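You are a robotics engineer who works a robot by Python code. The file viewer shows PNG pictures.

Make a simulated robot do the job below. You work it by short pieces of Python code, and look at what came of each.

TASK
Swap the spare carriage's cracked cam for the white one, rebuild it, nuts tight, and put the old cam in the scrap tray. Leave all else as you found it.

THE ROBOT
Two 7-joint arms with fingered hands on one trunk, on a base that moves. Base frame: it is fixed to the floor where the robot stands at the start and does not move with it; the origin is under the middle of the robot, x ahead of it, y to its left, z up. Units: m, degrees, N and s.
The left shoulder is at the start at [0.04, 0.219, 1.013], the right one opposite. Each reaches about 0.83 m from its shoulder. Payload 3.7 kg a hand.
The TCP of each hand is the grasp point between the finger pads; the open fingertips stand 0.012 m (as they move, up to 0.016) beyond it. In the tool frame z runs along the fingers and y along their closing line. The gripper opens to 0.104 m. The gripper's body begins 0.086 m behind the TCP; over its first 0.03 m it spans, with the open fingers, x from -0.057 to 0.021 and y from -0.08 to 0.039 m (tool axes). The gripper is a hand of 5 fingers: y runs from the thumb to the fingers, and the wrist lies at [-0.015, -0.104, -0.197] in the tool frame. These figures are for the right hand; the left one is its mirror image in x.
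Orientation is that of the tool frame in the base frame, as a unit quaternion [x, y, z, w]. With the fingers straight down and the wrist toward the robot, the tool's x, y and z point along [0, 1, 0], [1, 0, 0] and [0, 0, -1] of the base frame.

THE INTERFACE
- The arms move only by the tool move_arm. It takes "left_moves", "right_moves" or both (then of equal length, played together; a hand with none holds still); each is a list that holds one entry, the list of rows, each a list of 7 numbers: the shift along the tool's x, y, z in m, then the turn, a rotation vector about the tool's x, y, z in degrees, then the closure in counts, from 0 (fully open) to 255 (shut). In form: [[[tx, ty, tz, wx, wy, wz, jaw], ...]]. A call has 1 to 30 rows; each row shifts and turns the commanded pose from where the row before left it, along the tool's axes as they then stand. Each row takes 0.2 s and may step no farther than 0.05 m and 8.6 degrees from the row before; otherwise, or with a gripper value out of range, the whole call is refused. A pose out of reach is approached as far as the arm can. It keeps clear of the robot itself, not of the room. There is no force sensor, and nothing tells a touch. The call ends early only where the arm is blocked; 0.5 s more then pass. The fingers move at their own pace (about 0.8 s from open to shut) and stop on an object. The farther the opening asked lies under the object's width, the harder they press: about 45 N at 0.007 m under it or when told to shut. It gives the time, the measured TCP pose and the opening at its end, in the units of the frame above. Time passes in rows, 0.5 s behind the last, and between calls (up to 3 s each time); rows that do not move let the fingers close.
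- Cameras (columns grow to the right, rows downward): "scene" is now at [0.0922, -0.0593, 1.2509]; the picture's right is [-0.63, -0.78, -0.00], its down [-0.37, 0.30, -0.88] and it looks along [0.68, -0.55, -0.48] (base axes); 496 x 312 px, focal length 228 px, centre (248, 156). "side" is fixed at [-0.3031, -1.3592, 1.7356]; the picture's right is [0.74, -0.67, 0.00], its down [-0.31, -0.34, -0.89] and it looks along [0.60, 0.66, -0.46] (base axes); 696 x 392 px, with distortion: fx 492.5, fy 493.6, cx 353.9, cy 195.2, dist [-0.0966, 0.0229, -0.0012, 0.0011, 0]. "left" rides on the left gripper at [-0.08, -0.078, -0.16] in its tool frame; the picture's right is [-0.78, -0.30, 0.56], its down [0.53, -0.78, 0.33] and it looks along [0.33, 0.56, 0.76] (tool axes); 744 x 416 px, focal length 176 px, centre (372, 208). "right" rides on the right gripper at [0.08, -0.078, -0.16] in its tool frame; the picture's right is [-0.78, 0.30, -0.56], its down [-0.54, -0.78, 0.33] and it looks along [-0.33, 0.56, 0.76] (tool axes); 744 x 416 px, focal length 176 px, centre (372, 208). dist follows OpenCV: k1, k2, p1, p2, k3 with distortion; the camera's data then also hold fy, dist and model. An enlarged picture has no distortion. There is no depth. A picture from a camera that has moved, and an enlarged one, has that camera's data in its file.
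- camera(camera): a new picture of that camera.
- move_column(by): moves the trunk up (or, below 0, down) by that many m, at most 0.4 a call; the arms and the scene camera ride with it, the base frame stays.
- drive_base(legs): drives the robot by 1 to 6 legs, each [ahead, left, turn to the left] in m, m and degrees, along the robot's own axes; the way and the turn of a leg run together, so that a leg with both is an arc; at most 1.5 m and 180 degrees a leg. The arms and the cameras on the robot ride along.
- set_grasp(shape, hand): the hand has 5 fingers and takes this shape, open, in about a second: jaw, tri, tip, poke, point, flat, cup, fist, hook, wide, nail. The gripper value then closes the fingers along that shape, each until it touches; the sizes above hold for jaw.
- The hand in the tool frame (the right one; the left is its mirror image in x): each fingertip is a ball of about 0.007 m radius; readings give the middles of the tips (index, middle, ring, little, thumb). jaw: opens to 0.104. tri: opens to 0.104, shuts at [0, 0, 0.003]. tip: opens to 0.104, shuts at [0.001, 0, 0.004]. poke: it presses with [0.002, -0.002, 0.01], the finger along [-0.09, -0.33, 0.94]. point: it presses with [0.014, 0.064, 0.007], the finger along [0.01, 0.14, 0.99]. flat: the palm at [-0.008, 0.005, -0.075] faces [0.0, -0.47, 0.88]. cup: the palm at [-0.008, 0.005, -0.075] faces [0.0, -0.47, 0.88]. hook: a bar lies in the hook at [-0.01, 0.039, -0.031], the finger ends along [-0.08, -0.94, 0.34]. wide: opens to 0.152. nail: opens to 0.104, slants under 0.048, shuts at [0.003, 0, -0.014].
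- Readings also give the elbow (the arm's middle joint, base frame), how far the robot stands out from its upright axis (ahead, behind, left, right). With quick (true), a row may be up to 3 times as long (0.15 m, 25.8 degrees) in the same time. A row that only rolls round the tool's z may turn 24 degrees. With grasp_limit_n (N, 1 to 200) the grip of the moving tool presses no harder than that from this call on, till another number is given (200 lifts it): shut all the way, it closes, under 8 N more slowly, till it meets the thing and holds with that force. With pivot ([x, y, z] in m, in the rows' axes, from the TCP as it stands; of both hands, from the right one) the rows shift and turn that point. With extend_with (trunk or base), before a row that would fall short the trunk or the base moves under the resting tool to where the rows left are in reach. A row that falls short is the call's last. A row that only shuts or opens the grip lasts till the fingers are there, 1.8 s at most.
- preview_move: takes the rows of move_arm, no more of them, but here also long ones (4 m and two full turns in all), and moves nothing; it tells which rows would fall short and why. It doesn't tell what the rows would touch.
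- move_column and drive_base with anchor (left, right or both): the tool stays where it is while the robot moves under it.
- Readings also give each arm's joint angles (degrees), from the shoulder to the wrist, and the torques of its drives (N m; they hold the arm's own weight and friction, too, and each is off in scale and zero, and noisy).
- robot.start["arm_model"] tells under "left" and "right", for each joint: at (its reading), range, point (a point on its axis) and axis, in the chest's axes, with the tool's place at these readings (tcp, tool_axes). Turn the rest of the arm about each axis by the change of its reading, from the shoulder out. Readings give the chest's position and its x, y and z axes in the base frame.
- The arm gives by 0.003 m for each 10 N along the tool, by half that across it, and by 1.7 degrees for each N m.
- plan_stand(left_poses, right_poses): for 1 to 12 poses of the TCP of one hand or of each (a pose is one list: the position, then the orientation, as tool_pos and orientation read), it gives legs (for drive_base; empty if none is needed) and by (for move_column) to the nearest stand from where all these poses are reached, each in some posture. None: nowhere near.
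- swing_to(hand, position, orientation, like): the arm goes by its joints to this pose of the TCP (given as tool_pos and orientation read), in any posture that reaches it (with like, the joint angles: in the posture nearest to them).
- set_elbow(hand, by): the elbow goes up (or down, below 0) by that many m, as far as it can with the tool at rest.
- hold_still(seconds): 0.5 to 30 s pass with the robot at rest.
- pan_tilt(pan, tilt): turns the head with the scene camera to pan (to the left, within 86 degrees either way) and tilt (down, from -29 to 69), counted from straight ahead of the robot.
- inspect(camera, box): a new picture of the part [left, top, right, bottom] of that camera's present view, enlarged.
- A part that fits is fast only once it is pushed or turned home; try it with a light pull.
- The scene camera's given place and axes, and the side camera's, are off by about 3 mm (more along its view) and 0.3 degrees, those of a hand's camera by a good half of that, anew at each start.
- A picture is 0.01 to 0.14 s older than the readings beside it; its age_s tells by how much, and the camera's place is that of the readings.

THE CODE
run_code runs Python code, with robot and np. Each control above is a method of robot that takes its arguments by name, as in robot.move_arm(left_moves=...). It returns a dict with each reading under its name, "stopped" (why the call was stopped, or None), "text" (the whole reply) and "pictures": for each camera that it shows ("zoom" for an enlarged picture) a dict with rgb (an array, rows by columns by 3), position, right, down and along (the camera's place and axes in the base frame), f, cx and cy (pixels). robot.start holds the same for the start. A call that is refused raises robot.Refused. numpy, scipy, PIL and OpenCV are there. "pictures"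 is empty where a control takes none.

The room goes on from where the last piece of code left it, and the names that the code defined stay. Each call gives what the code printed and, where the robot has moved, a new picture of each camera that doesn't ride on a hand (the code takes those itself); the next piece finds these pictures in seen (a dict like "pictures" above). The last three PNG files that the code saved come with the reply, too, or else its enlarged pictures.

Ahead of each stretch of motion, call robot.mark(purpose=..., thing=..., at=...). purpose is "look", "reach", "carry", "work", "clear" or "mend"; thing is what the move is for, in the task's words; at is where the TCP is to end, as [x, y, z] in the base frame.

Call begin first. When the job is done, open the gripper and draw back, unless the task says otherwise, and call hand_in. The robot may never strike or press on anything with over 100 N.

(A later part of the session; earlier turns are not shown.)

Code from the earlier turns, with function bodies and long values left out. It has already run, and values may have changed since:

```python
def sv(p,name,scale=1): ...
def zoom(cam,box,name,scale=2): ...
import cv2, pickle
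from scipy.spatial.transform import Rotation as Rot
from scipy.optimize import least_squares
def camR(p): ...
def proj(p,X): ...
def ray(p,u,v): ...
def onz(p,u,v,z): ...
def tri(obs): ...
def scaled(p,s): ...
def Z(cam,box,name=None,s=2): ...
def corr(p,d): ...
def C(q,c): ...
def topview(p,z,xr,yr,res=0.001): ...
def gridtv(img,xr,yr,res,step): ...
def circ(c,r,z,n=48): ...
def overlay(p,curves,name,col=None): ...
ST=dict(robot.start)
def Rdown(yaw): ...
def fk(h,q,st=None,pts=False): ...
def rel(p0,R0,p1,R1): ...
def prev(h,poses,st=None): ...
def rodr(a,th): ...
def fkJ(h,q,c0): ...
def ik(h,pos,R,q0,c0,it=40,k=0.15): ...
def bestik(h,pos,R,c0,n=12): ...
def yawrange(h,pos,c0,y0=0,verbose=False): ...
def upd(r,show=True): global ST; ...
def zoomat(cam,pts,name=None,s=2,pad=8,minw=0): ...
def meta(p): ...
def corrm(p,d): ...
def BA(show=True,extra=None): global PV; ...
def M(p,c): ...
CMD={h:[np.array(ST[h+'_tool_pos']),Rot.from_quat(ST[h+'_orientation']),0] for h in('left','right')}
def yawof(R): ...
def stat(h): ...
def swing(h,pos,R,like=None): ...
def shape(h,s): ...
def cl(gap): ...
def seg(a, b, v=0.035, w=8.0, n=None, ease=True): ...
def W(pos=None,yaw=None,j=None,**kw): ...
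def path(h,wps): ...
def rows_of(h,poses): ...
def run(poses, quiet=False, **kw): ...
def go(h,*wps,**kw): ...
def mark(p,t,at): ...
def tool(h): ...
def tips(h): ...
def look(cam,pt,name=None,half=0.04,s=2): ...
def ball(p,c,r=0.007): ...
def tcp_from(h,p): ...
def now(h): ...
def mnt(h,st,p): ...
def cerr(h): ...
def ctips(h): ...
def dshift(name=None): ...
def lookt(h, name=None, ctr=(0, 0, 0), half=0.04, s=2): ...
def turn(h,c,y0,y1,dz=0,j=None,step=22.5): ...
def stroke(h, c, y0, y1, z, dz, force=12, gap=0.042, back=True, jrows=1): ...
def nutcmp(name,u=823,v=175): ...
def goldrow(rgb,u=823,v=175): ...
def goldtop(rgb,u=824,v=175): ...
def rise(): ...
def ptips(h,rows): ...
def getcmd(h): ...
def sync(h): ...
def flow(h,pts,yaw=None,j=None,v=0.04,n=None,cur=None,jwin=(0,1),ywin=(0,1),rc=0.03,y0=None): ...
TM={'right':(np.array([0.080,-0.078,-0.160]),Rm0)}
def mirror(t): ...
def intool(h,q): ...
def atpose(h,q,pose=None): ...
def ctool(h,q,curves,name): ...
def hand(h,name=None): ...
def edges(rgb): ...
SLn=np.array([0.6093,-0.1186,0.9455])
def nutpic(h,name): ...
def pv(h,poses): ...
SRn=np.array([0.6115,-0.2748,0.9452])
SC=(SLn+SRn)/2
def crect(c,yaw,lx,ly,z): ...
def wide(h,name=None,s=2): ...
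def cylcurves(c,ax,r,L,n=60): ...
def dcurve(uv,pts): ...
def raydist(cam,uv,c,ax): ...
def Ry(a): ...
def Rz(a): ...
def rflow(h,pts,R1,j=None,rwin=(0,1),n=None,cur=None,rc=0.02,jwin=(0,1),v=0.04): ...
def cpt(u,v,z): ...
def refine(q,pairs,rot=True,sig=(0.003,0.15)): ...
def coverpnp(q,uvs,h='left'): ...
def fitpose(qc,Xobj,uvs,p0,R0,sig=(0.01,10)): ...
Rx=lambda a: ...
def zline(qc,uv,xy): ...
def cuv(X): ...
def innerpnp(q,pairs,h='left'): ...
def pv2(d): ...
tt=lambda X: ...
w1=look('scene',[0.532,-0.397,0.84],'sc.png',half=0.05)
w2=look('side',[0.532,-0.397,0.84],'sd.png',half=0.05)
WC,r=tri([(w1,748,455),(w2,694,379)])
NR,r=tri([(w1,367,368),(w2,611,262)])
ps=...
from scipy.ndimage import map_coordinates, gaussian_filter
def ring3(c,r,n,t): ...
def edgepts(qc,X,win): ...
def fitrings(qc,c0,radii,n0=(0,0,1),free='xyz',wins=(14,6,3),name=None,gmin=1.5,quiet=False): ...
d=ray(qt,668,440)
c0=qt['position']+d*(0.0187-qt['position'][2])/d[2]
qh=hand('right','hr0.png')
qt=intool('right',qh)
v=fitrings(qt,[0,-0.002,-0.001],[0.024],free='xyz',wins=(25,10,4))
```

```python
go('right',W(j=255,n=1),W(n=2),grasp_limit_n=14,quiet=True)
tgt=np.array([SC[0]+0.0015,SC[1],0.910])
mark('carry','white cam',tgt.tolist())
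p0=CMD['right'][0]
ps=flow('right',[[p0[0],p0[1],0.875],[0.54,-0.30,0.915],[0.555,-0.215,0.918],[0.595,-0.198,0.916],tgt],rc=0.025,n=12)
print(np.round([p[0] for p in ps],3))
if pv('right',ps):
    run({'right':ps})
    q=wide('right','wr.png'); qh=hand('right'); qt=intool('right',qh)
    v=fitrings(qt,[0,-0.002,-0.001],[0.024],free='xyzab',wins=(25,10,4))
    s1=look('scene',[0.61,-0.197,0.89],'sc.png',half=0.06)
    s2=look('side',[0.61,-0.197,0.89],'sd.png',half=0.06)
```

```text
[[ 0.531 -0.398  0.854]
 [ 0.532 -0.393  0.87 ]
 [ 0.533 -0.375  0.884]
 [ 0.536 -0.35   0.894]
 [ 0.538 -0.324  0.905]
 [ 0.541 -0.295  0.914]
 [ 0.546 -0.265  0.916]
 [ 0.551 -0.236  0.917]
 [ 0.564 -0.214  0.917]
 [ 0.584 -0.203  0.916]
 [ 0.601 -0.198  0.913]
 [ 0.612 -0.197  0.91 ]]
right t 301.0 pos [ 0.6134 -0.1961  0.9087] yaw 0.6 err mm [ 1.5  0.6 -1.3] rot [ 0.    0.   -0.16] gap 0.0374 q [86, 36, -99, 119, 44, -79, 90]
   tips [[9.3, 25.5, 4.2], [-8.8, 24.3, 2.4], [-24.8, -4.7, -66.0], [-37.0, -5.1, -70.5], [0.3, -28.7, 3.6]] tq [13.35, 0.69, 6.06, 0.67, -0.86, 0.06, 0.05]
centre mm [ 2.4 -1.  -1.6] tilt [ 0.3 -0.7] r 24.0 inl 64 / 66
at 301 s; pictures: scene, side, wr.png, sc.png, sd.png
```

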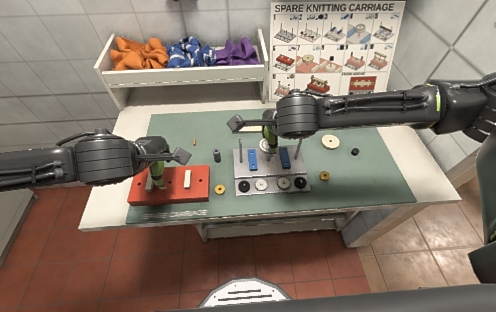

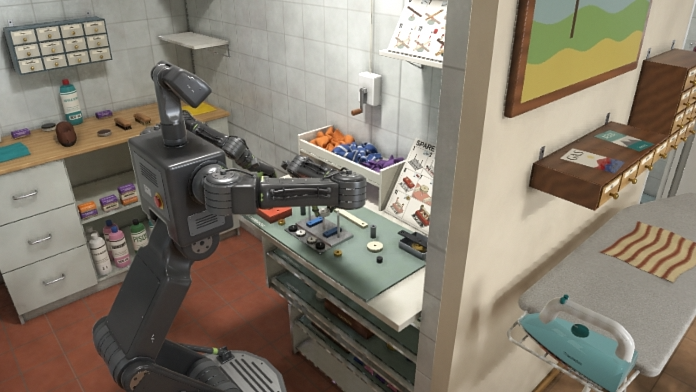

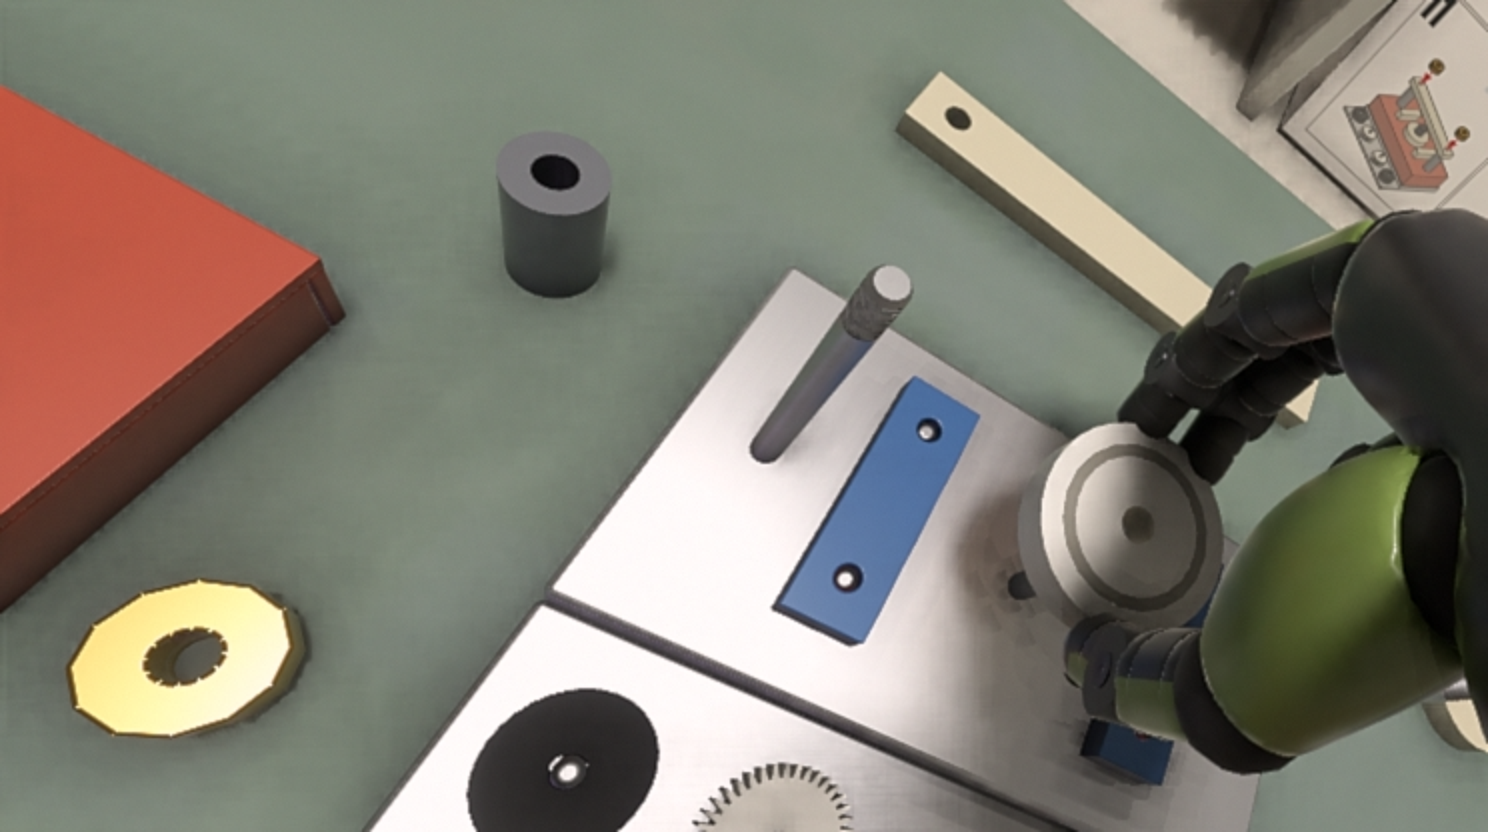

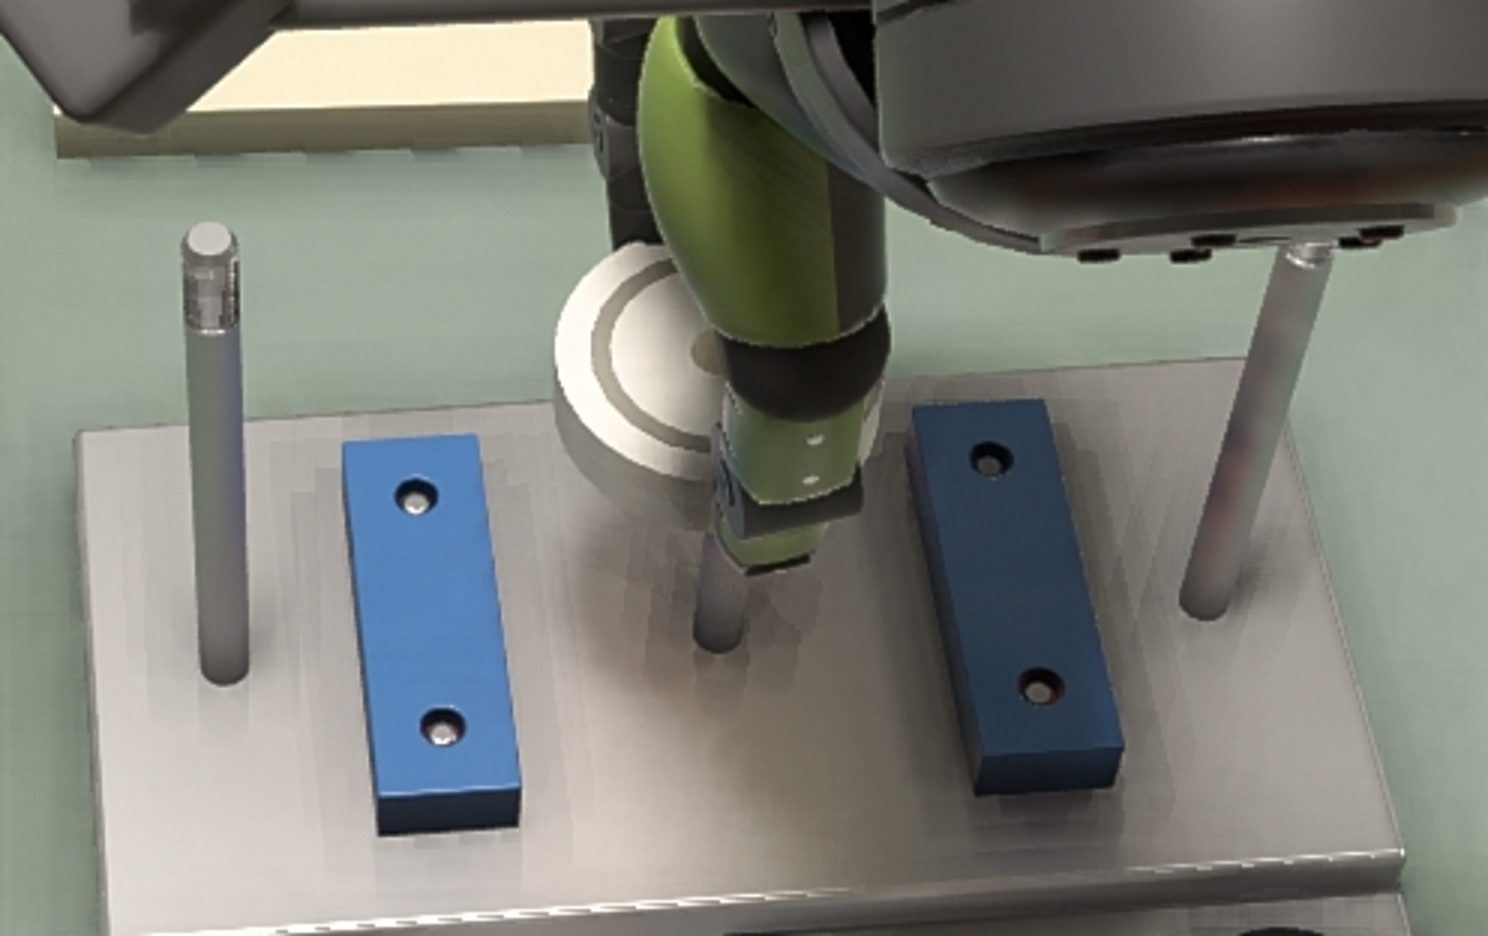

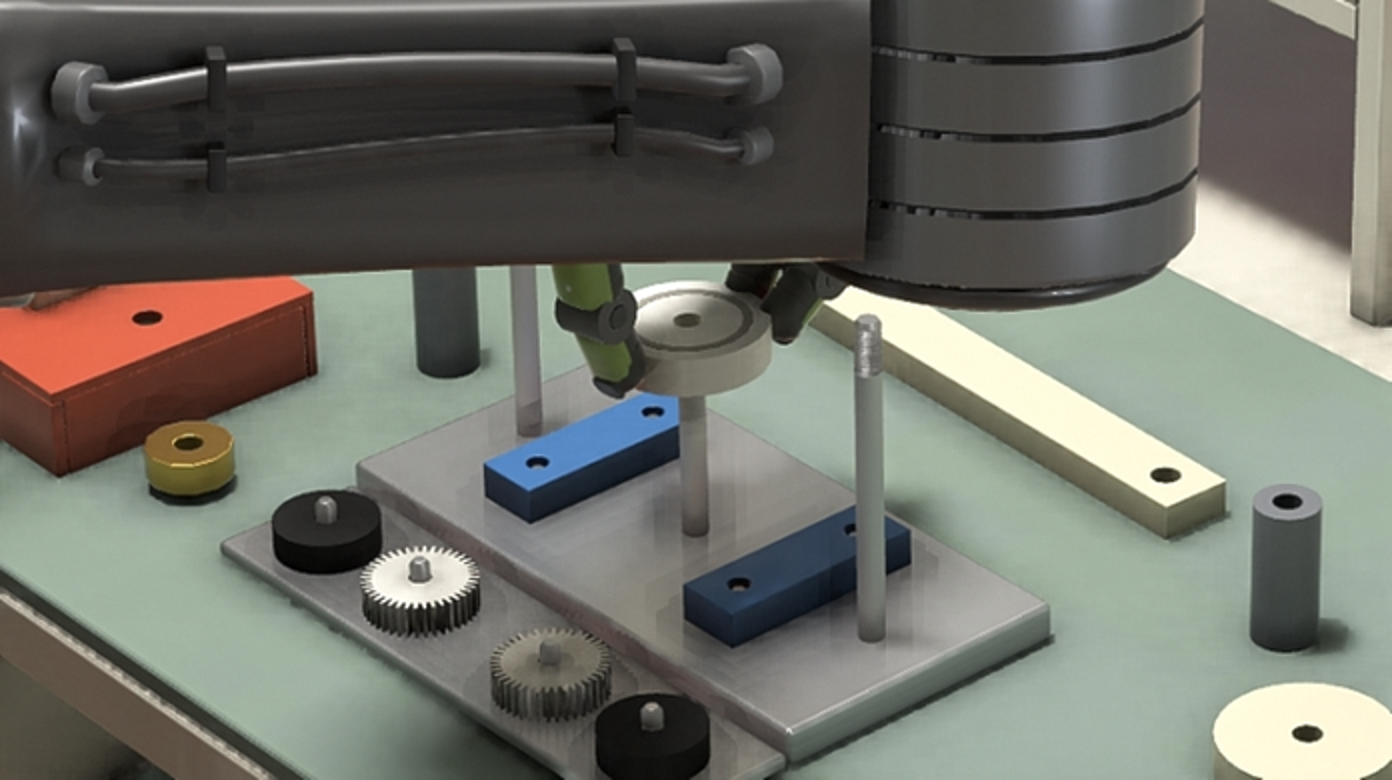

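```python
qq=innerpnp(q,[(np.array(SLn),(892,283)),(np.array([SLn[0],SLn[1],0.843]),(765,448)),(cpt(0,0,0.843),(1021,585)),(cpt(-0.0335,0.0355,0.855),(866,640)),(cpt(0.0335,0.0355,0.855),(980,415)),(cpt(0.0335,0.0575,0.855),(915,376))],h='right')
v=fitrings(qt,[0.002,-0.001,-0.0015],[0.024],free='xyz',wins=(10,4))
qq2=atpose('right',q); Rq=Rot.from_matrix(camR(qq).T@camR(intool('right',q))); Pq=qq['position']-Rq.apply(TM['right'][0])
camw=Pq+Rq.apply(v[:3]); print('cam top centre (u,v,z)',np.round(cuv(camw),4))
s1r=refine(s1,[(np.array(SLn),(209,239)),(np.array([SLn[0],SLn[1],0.843]),(224,666)),(cpt(0,0,0.843),(717,635)),(np.array([SRn[0],SRn[1],0.843]),(1204,602))],rot=False,sig=(0.002,0.1))
s2r=refine(s2,[(np.array(SRn),(868,321)),(np.array([SLn[0],SLn[1],0.843]),(530,429)),(cpt(0,0,0.843),(695,530)),(np.array([SRn[0],SRn[1],0.843]),(872,635))],rot=False,sig=(0.002,0.1))
X,r=tri([(s1r,719,351),(s2r,687,320)]); print(np.round(cuv(X),4),r)
vs=fitrings(s1r,X,[0.024],free='xy',wins=(8,4),name='sc.png'); print(np.round(cuv(vs[:3]),4))
```

```text
refine [-1.2 -2.4  0.5] [ 0.   -0.01  0.05] res px [ 0.2 -0.1  2.2  0.4 -0.4  0.7 -1.1  0.1  0.7  0.5 -1.9 -1.8]
hand true - cmd (mm) [ 1.7  2.1 -0.3] true [ 0.6136 -0.1946  0.9097]
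centre mm [ 2.6 -1.2 -2.1] tilt [0. 0.] r 24.0 inl 58 / 70
cam top centre (u,v,z) [0.002  0.0047 0.9118]
refine [-0.4  0.3 -0.1] [ 0.  0. -0.] res px [-2.   3.1  0.6  0.4  0.7 -2.   1.  -1.9]
refine [-0.2  0.4 -0.2] [-0. -0. -0.] res px [ 0.  -1.  -0.8  1.6  0.6 -0.3  0.1 -0.2]
[0.0028 0.0044 0.9104] [0.26 0.26]
centre mm [ 613.2 -192.4  910.4] tilt [0. 0.] r 24.0 inl 38 / 51
[0.0029 0.0043 0.9104]
at 301 s; pictures: sc.png
```

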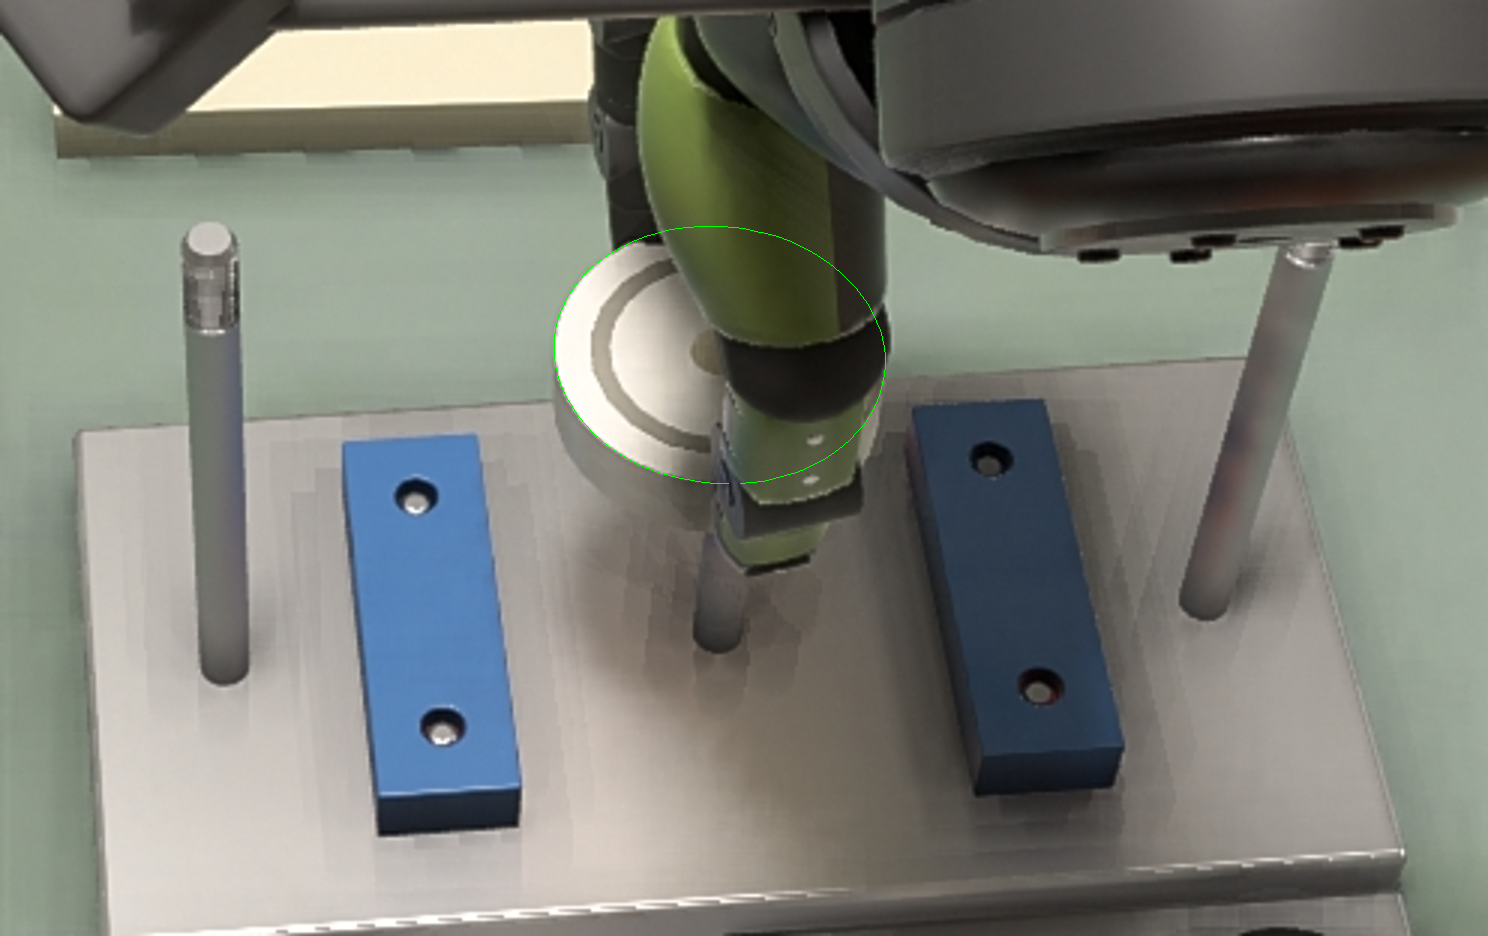

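```python
def gray(p): return cv2.GaussianBlur(cv2.cvtColor(np.ascontiguousarray(p['rgb']),cv2.COLOR_RGB2GRAY).astype(np.float32),(0,0),1.0)
def tmatch(a,b,uv,guess=None,T=26,S=30):
    u,v=int(round(uv[0])),int(round(uv[1])); g=uv if guess is None else guess; gu,gv=int(round(g[0])),int(round(g[1]))
    if min(u,v)<T or min(gu,gv)<T+S or u+T>a.shape[1] or v+T>a.shape[0] or gu+T+S>b.shape[1] or gv+T+S>b.shape[0]: return None,0
    m=cv2.matchTemplate(b[gv-T-S:gv+T+S,gu-T-S:gu+T+S],a[v-T:v+T,u-T:u+T],cv2.TM_CCOEFF_NORMED); _,mx,_,(i,j)=cv2.minMaxLoc(m)
    di=dj=0
    if 0<i<m.shape[1]-1: di=0.5*(m[j,i-1]-m[j,i+1])/(m[j,i-1]-2*mx+m[j,i+1])
    if 0<j<m.shape[0]-1: dj=0.5*(m[j-1,i]-m[j+1,i])/(m[j-1,i]-2*mx+m[j+1,i])
    return (gu+i+di-S+uv[0]-u,gv+j+dj-S+uv[1]-v),mx
def truepose(h,q,qq):
    R=Rot.from_matrix(camR(qq).T@camR(intool(h,q))); return qq['position']-R.apply(TM[h][0]),R
def retrack(h,qref,pairs,q):
    qa=atpose(h,q); a,b=gray(qref),gray(q); new=[]
    for X,uv in pairs:
        w,mx=tmatch(a,b,uv,proj(qa,X)[0])
        if w is not None and mx>0.75: new.append((X,w))
    print('tracked',len(new),'/',len(pairs))
    qq=innerpnp(q,new,h); return truepose(h,q,qq)+(new,)
REF=(q,[(np.array(SLn),(892,283)),(np.array([SLn[0],SLn[1],0.843]),(765,448)),(cpt(0,0,0.843),(1021,585)),(cpt(-0.0335,0.0355,0.855),(866,640)),(cpt(0.0335,0.0355,0.855),(980,415)),(cpt(0.0335,0.0575,0.855),(915,376))])
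CAMT=np.array([0.0023,-0.0008,-0.0013])
print(np.round(cuv(Pq+Rq.apply(CAMT)),4))
mark('work','white cam onto the centre pin',[0.6095,-0.2000,0.8535])
go('right',W(d=[-0.0016,-0.0030,-0.0012],n=2))
q=wide('right','wr.png'); P,R,new=retrack('right',*REF,q); print('cam',np.round(cuv(P+R.apply(CAMT)),4))
```

```text
[0.0024 0.0044 0.911 ]
right t 301.9 pos [ 0.6103 -0.2     0.9084] yaw 0.6 err mm [ 0.  -0.3 -0.4] rot [ 0.    0.   -0.16] gap 0.0374 q [86, 37, -99, 120, 44, -79, 90]
   tips [[9.3, 25.5, 4.2], [-8.8, 24.3, 2.4], [-24.8, -4.7, -66.0], [-37.0, -5.1, -70.5], [0.3, -28.7, 3.6]] tq [13.49, 0.21, 6.05, 0.12, -0.74, -0.01, 0.0]
tracked 6 / 6
refine [-0.1 -0.7  0.1] [-0.   -0.02  0.06] res px [ 0.4  0.1  2.2  0.8 -0.9  1.2 -1.   0.1  0.8 -0.  -1.8 -2.4]
hand true - cmd (mm) [0.5 0.4 0.1] true [ 0.6108 -0.1993  0.9089]
cam [-4.000e-04 -2.000e-04  9.101e-01]
at 302 s; pictures: scene, side, wr.png
```

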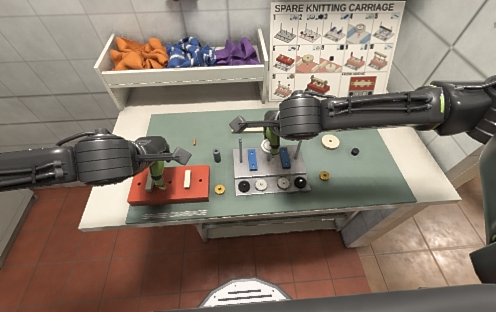

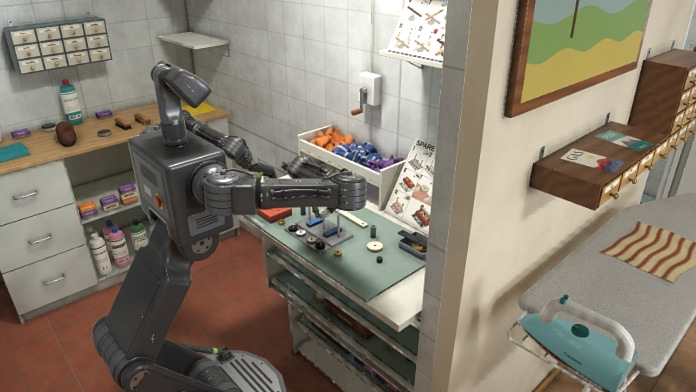

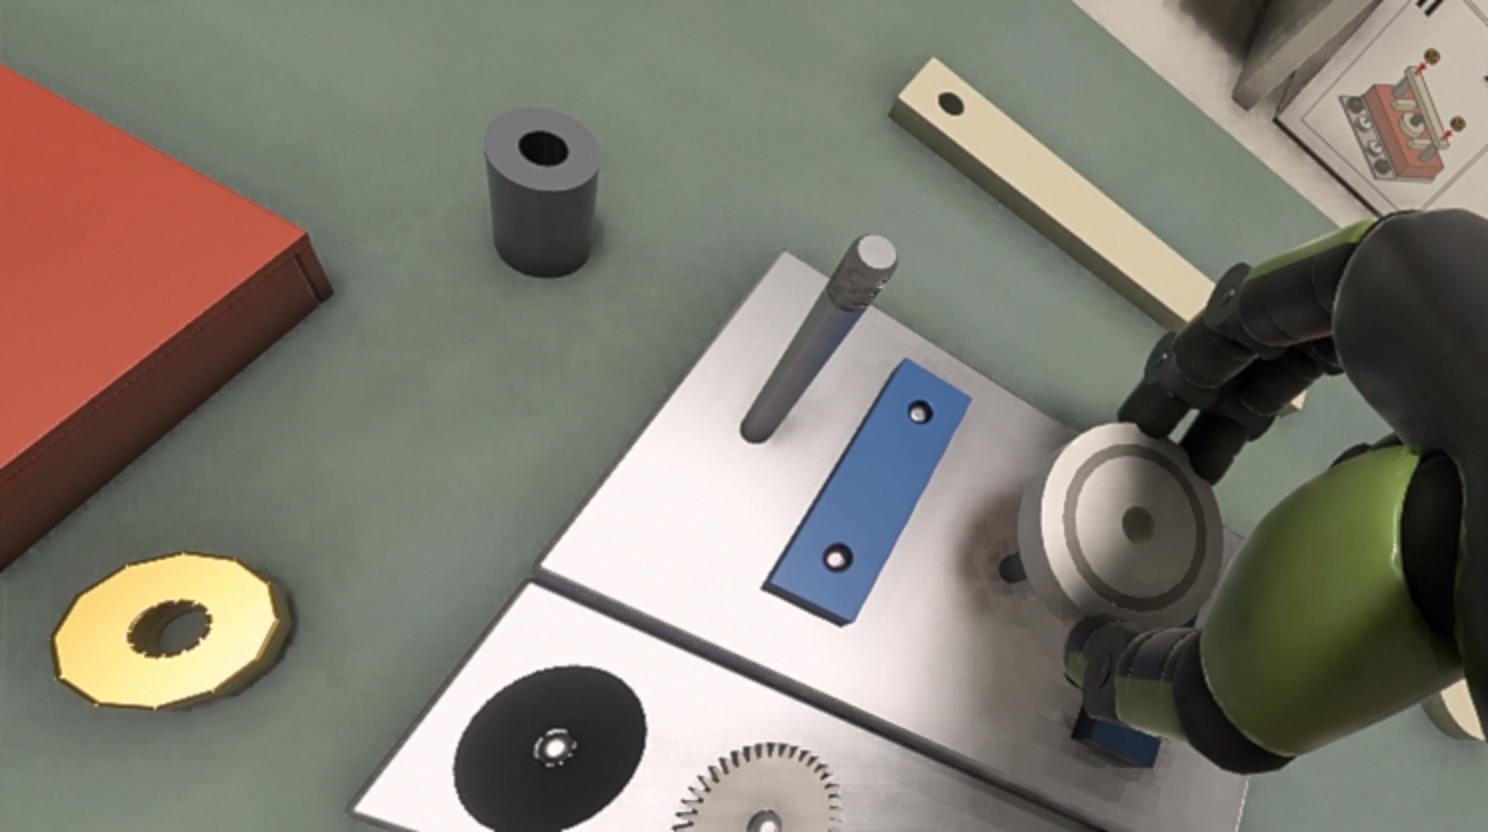

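```python
go('right',W(d=[0,0,-0.010],n=4))
q=wide('right'); P,R,new=retrack('right',*REF,q); print('cam',np.round(cuv(P+R.apply(CAMT)),4))
qh=hand('right','hr.png'); qt=intool('right',qh)
v=fitrings(qt,CAMT,[0.024],free='xyzab',wins=(10,4))
```

```text
right t 303.0 pos [ 0.6089 -0.2008  0.9   ] yaw 0.6 err mm [-1.4 -1.1  1.2] rot [ 0.08  0.08 -0.16] gap 0.0381 q [85, 37, -100, 120, 43, -79, 90]
   tips [[9.3, 25.5, 4.2], [-9.2, 25.4, 3.8], [-24.9, -3.9, -65.7], [-37.0, -5.1, -70.5], [0.7, -28.0, 3.5]] tq [13.16, 1.11, 5.77, 0.56, -0.93, -0.2, 0.01]
tracked 5 / 6
refine [ 1.1 -0.9 -0. ] [ 0.01 -0.01  0.02] res px [ 0.4 -0.   2.1  0.8 -1.2  0.5  0.8  0.7 -2.2 -2.1]
hand true - cmd (mm) [ 1.1 -0.3  0.9] true [ 0.6114 -0.2     0.8997]
cam [ 1.00e-04 -1.00e-03  9.01e-01]
centre mm [ 2.9 -0.7 -1.7] tilt [0.4 0.2] r 24.0 inl 66 / 69
at 303 s; pictures: scene, side, hr.png
```

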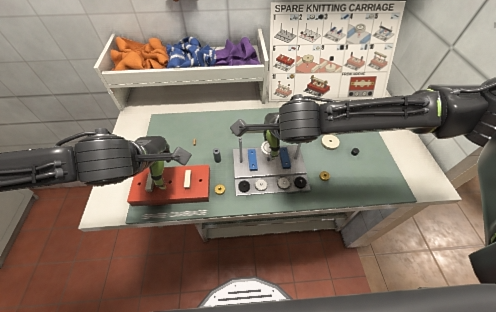

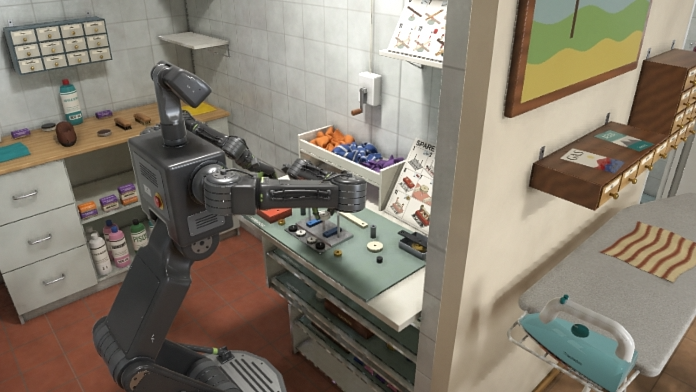

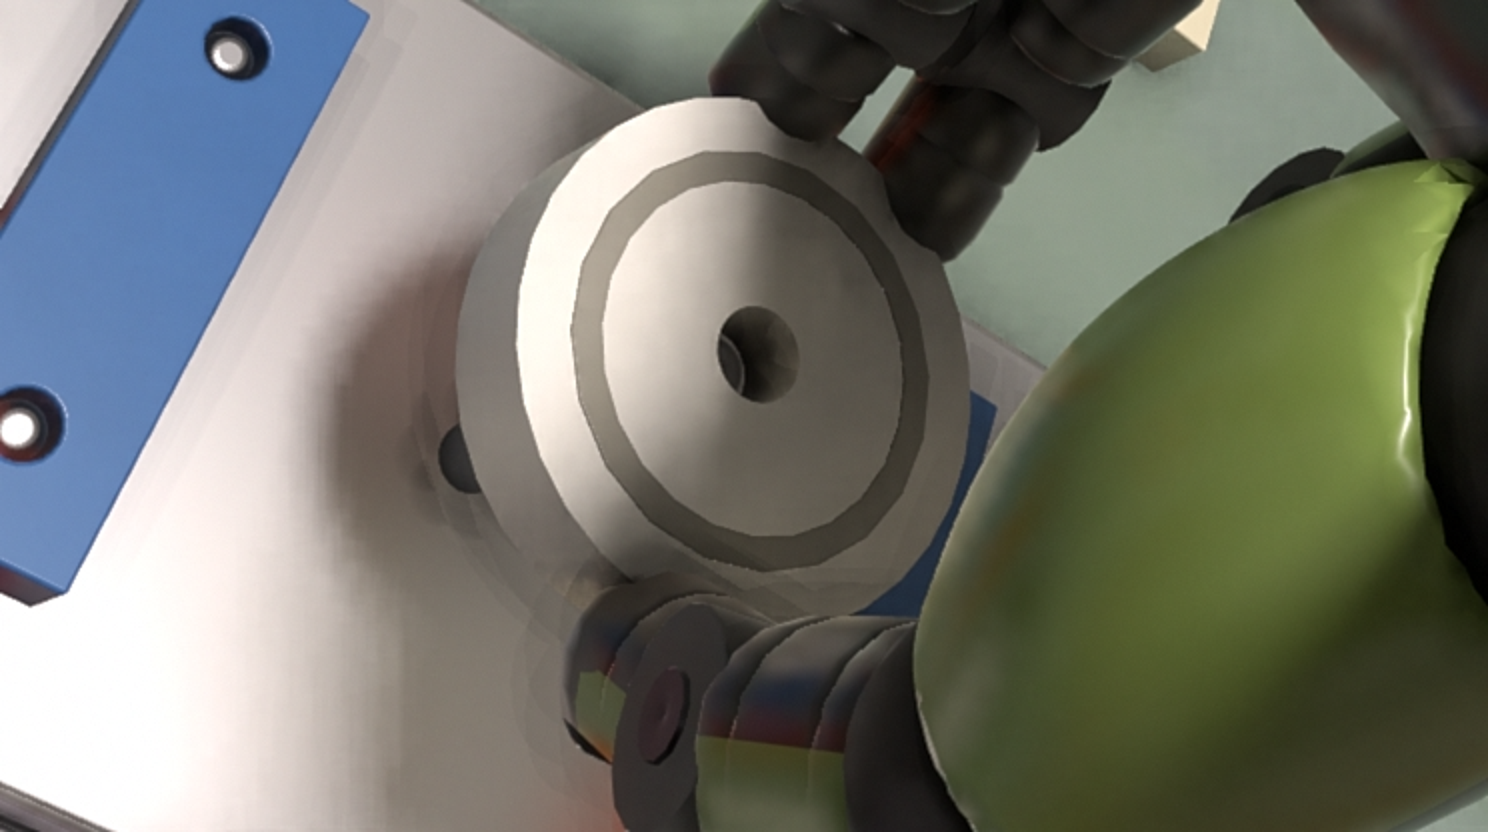

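```python
go('right',W(d=[0,0.0005,-0.040],n=4),W(d=[0,0,-0.006],n=2))
q=wide('right','wr.png')
qh=hand('right','hr.png'); qt=intool('right',qh)
v=fitrings(qt,CAMT,[0.024],free='xyzab',wins=(10,4))
s2=look('side',[0.61,-0.197,0.86],'sd.png',half=0.06)
```

```text
right t 304.5 pos [ 0.6108 -0.1989  0.8525] yaw 0.6 err mm [ 0.5  0.3 -0.3] rot [ 0.    0.   -0.16] gap 0.0378 q [79, 36, -103, 116, 35, -75, 92]
   tips [[9.3, 25.5, 4.2], [-9.2, 25.4, 3.8], [-24.9, -3.9, -65.7], [-37.0, -5.1, -70.5], [-1.1, -28.1, 2.5]] tq [13.01, 0.12, 5.71, 0.45, -1.04, 0.04, 0.08]
centre mm [ 2.1 -0.6 -1.6] tilt [ 0.3 -0.3] r 24.0 inl 64 / 66
at 305 s; pictures: scene, side, wr.png, hr.png, sd.png
```

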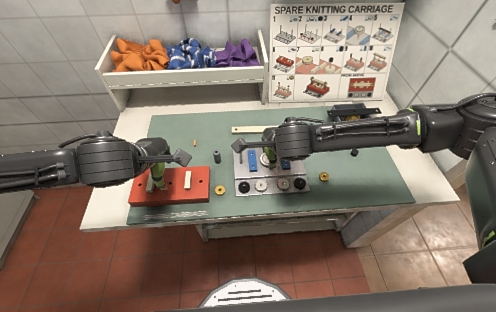

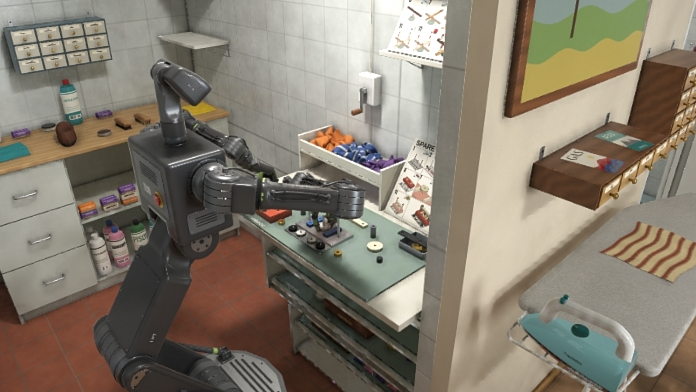

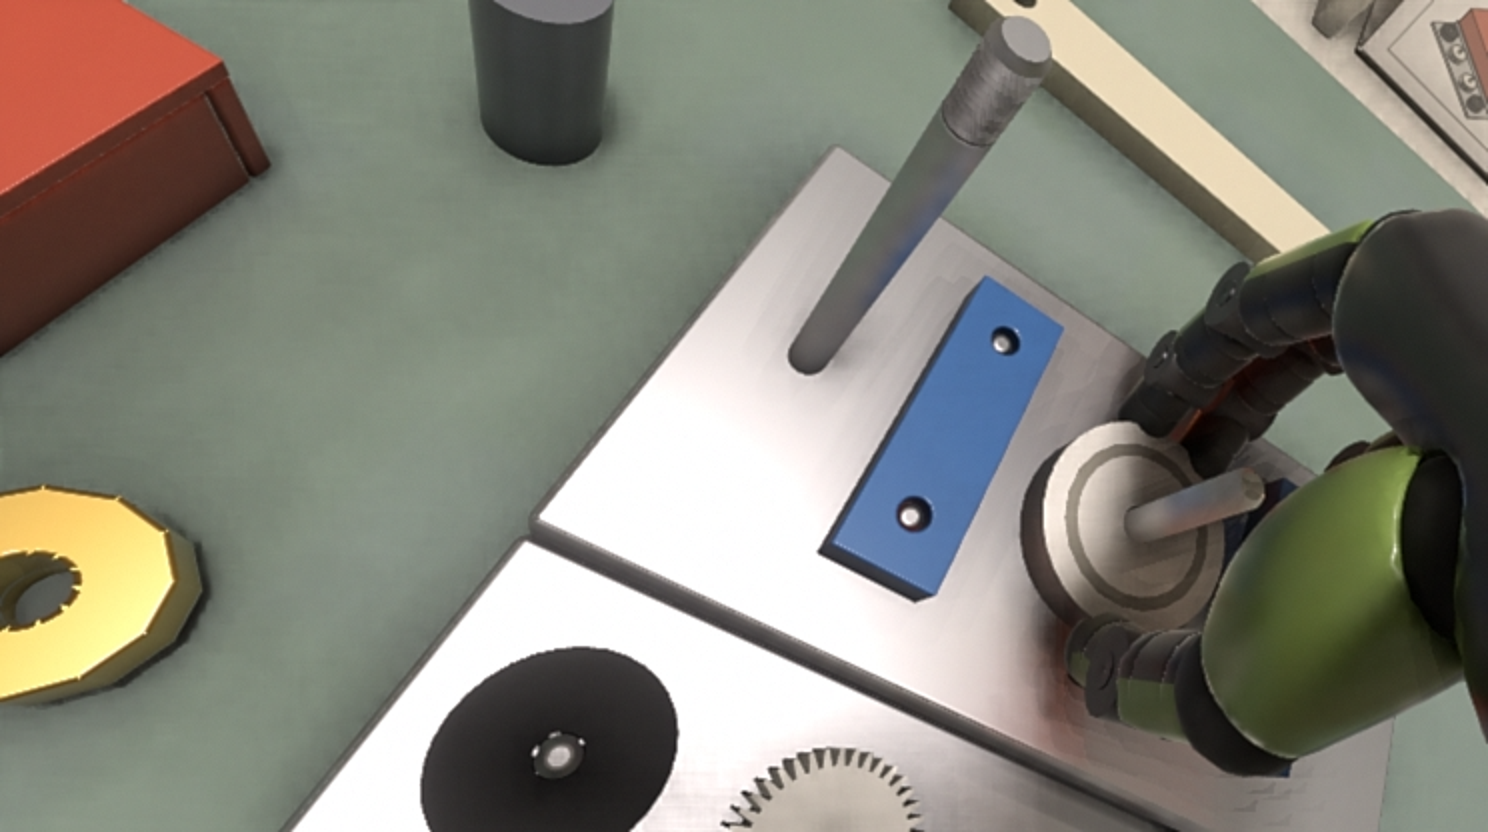

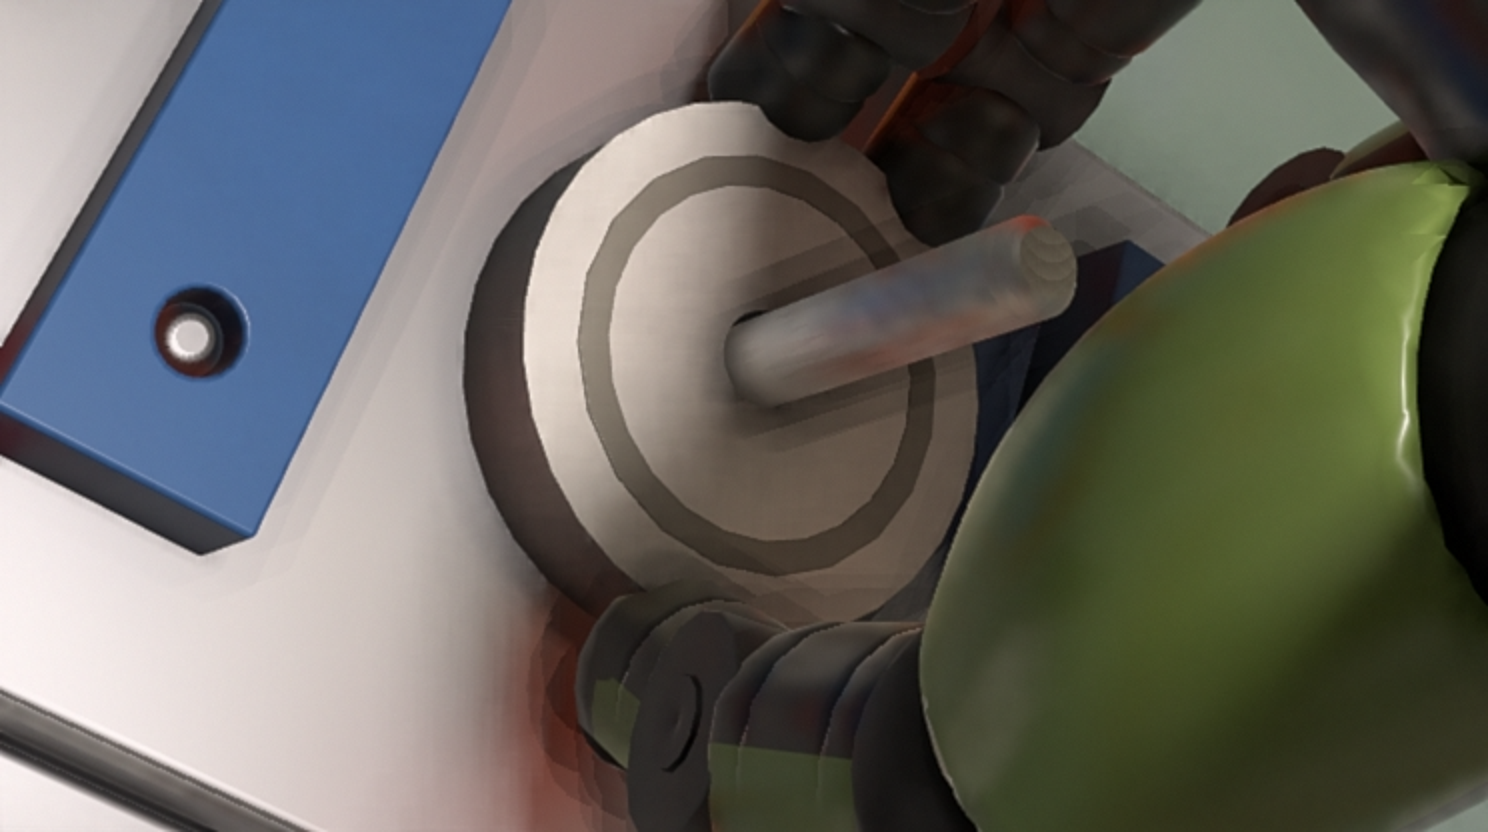

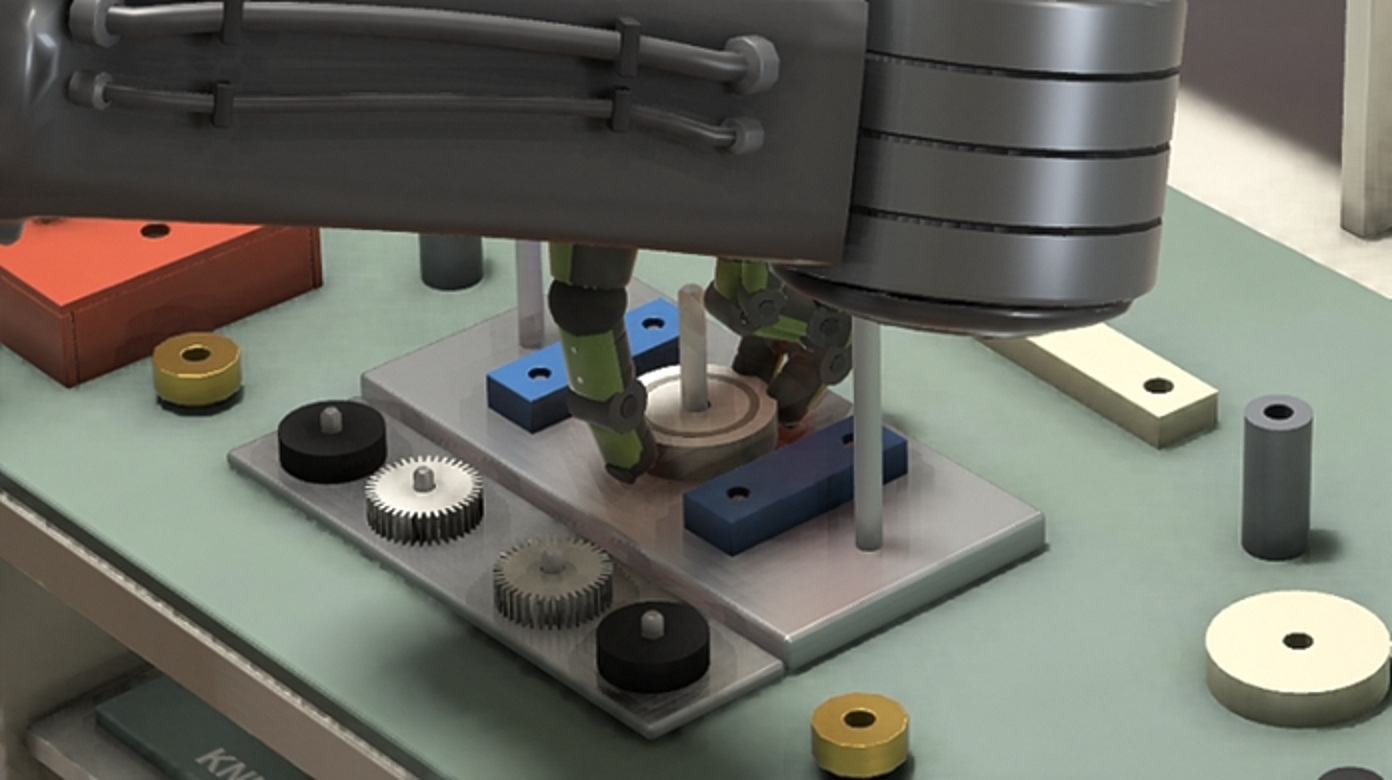

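```python
mark('clear','white cam',[0.6103,-0.199,0.90])
p0=CMD['right'][0]
ps=path('right',[W(j=cl(0.056),n=1)])
tgt=np.array([0.7720,-0.4965,0.880])
ps+=flow('right',[[p0[0],p0[1],0.93],[0.635,-0.215,0.965],[0.765,-0.48,0.935],[tgt[0],tgt[1],0.905],tgt],j=cl(0.038),jwin=(0.3,0.8),cur=ps[-1],rc=0.025)
print(np.round([p[0] for p in ps],3))
if pv('right',ps):
    run({'right':ps[:4]},quiet=True) if False else None
    mark('reach','black strip',tgt.tolist())
    run({'right':ps})
    q=wide('right','wr.png'); qh=hand('right','hr.png')
    s1=look('scene',[0.61,-0.197,0.86],'sc.png',half=0.06)
```

```text
[[ 0.61  -0.199  0.853]
 [ 0.61  -0.199  0.866]
 [ 0.61  -0.199  0.886]
 [ 0.611 -0.199  0.912]
 [ 0.618 -0.204  0.94 ]
 [ 0.636 -0.221  0.961]
 [ 0.653 -0.252  0.961]
 [ 0.67  -0.286  0.957]
 [ 0.687 -0.321  0.953]
 [ 0.704 -0.355  0.949]
 [ 0.72  -0.389  0.945]
 [ 0.736 -0.421  0.942]
 [ 0.751 -0.451  0.938]
 [ 0.763 -0.477  0.932]
 [ 0.77  -0.491  0.913]
 [ 0.772 -0.496  0.894]
 [ 0.772 -0.496  0.88 ]]
right t 309.8 pos [ 0.7712 -0.4971  0.88  ] yaw 0.6 err mm [-0.8 -0.6  0. ] rot [ 0.08  0.08 -0.16] gap 0.0374 q [82, 55, -96, 71, 76, -42, 24]
   tips [[9.3, 25.5, 4.2], [-8.4, 25.6, 4.9], [-24.9, -7.2, -55.4], [-36.4, -8.0, -61.5], [-0.4, -26.3, 2.6]] tq [15.37, 0.73, 6.28, 0.16, -0.27, 0.55, 0.1]
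at 310 s; pictures: scene, side, wr.png, hr.png, sc.png
```

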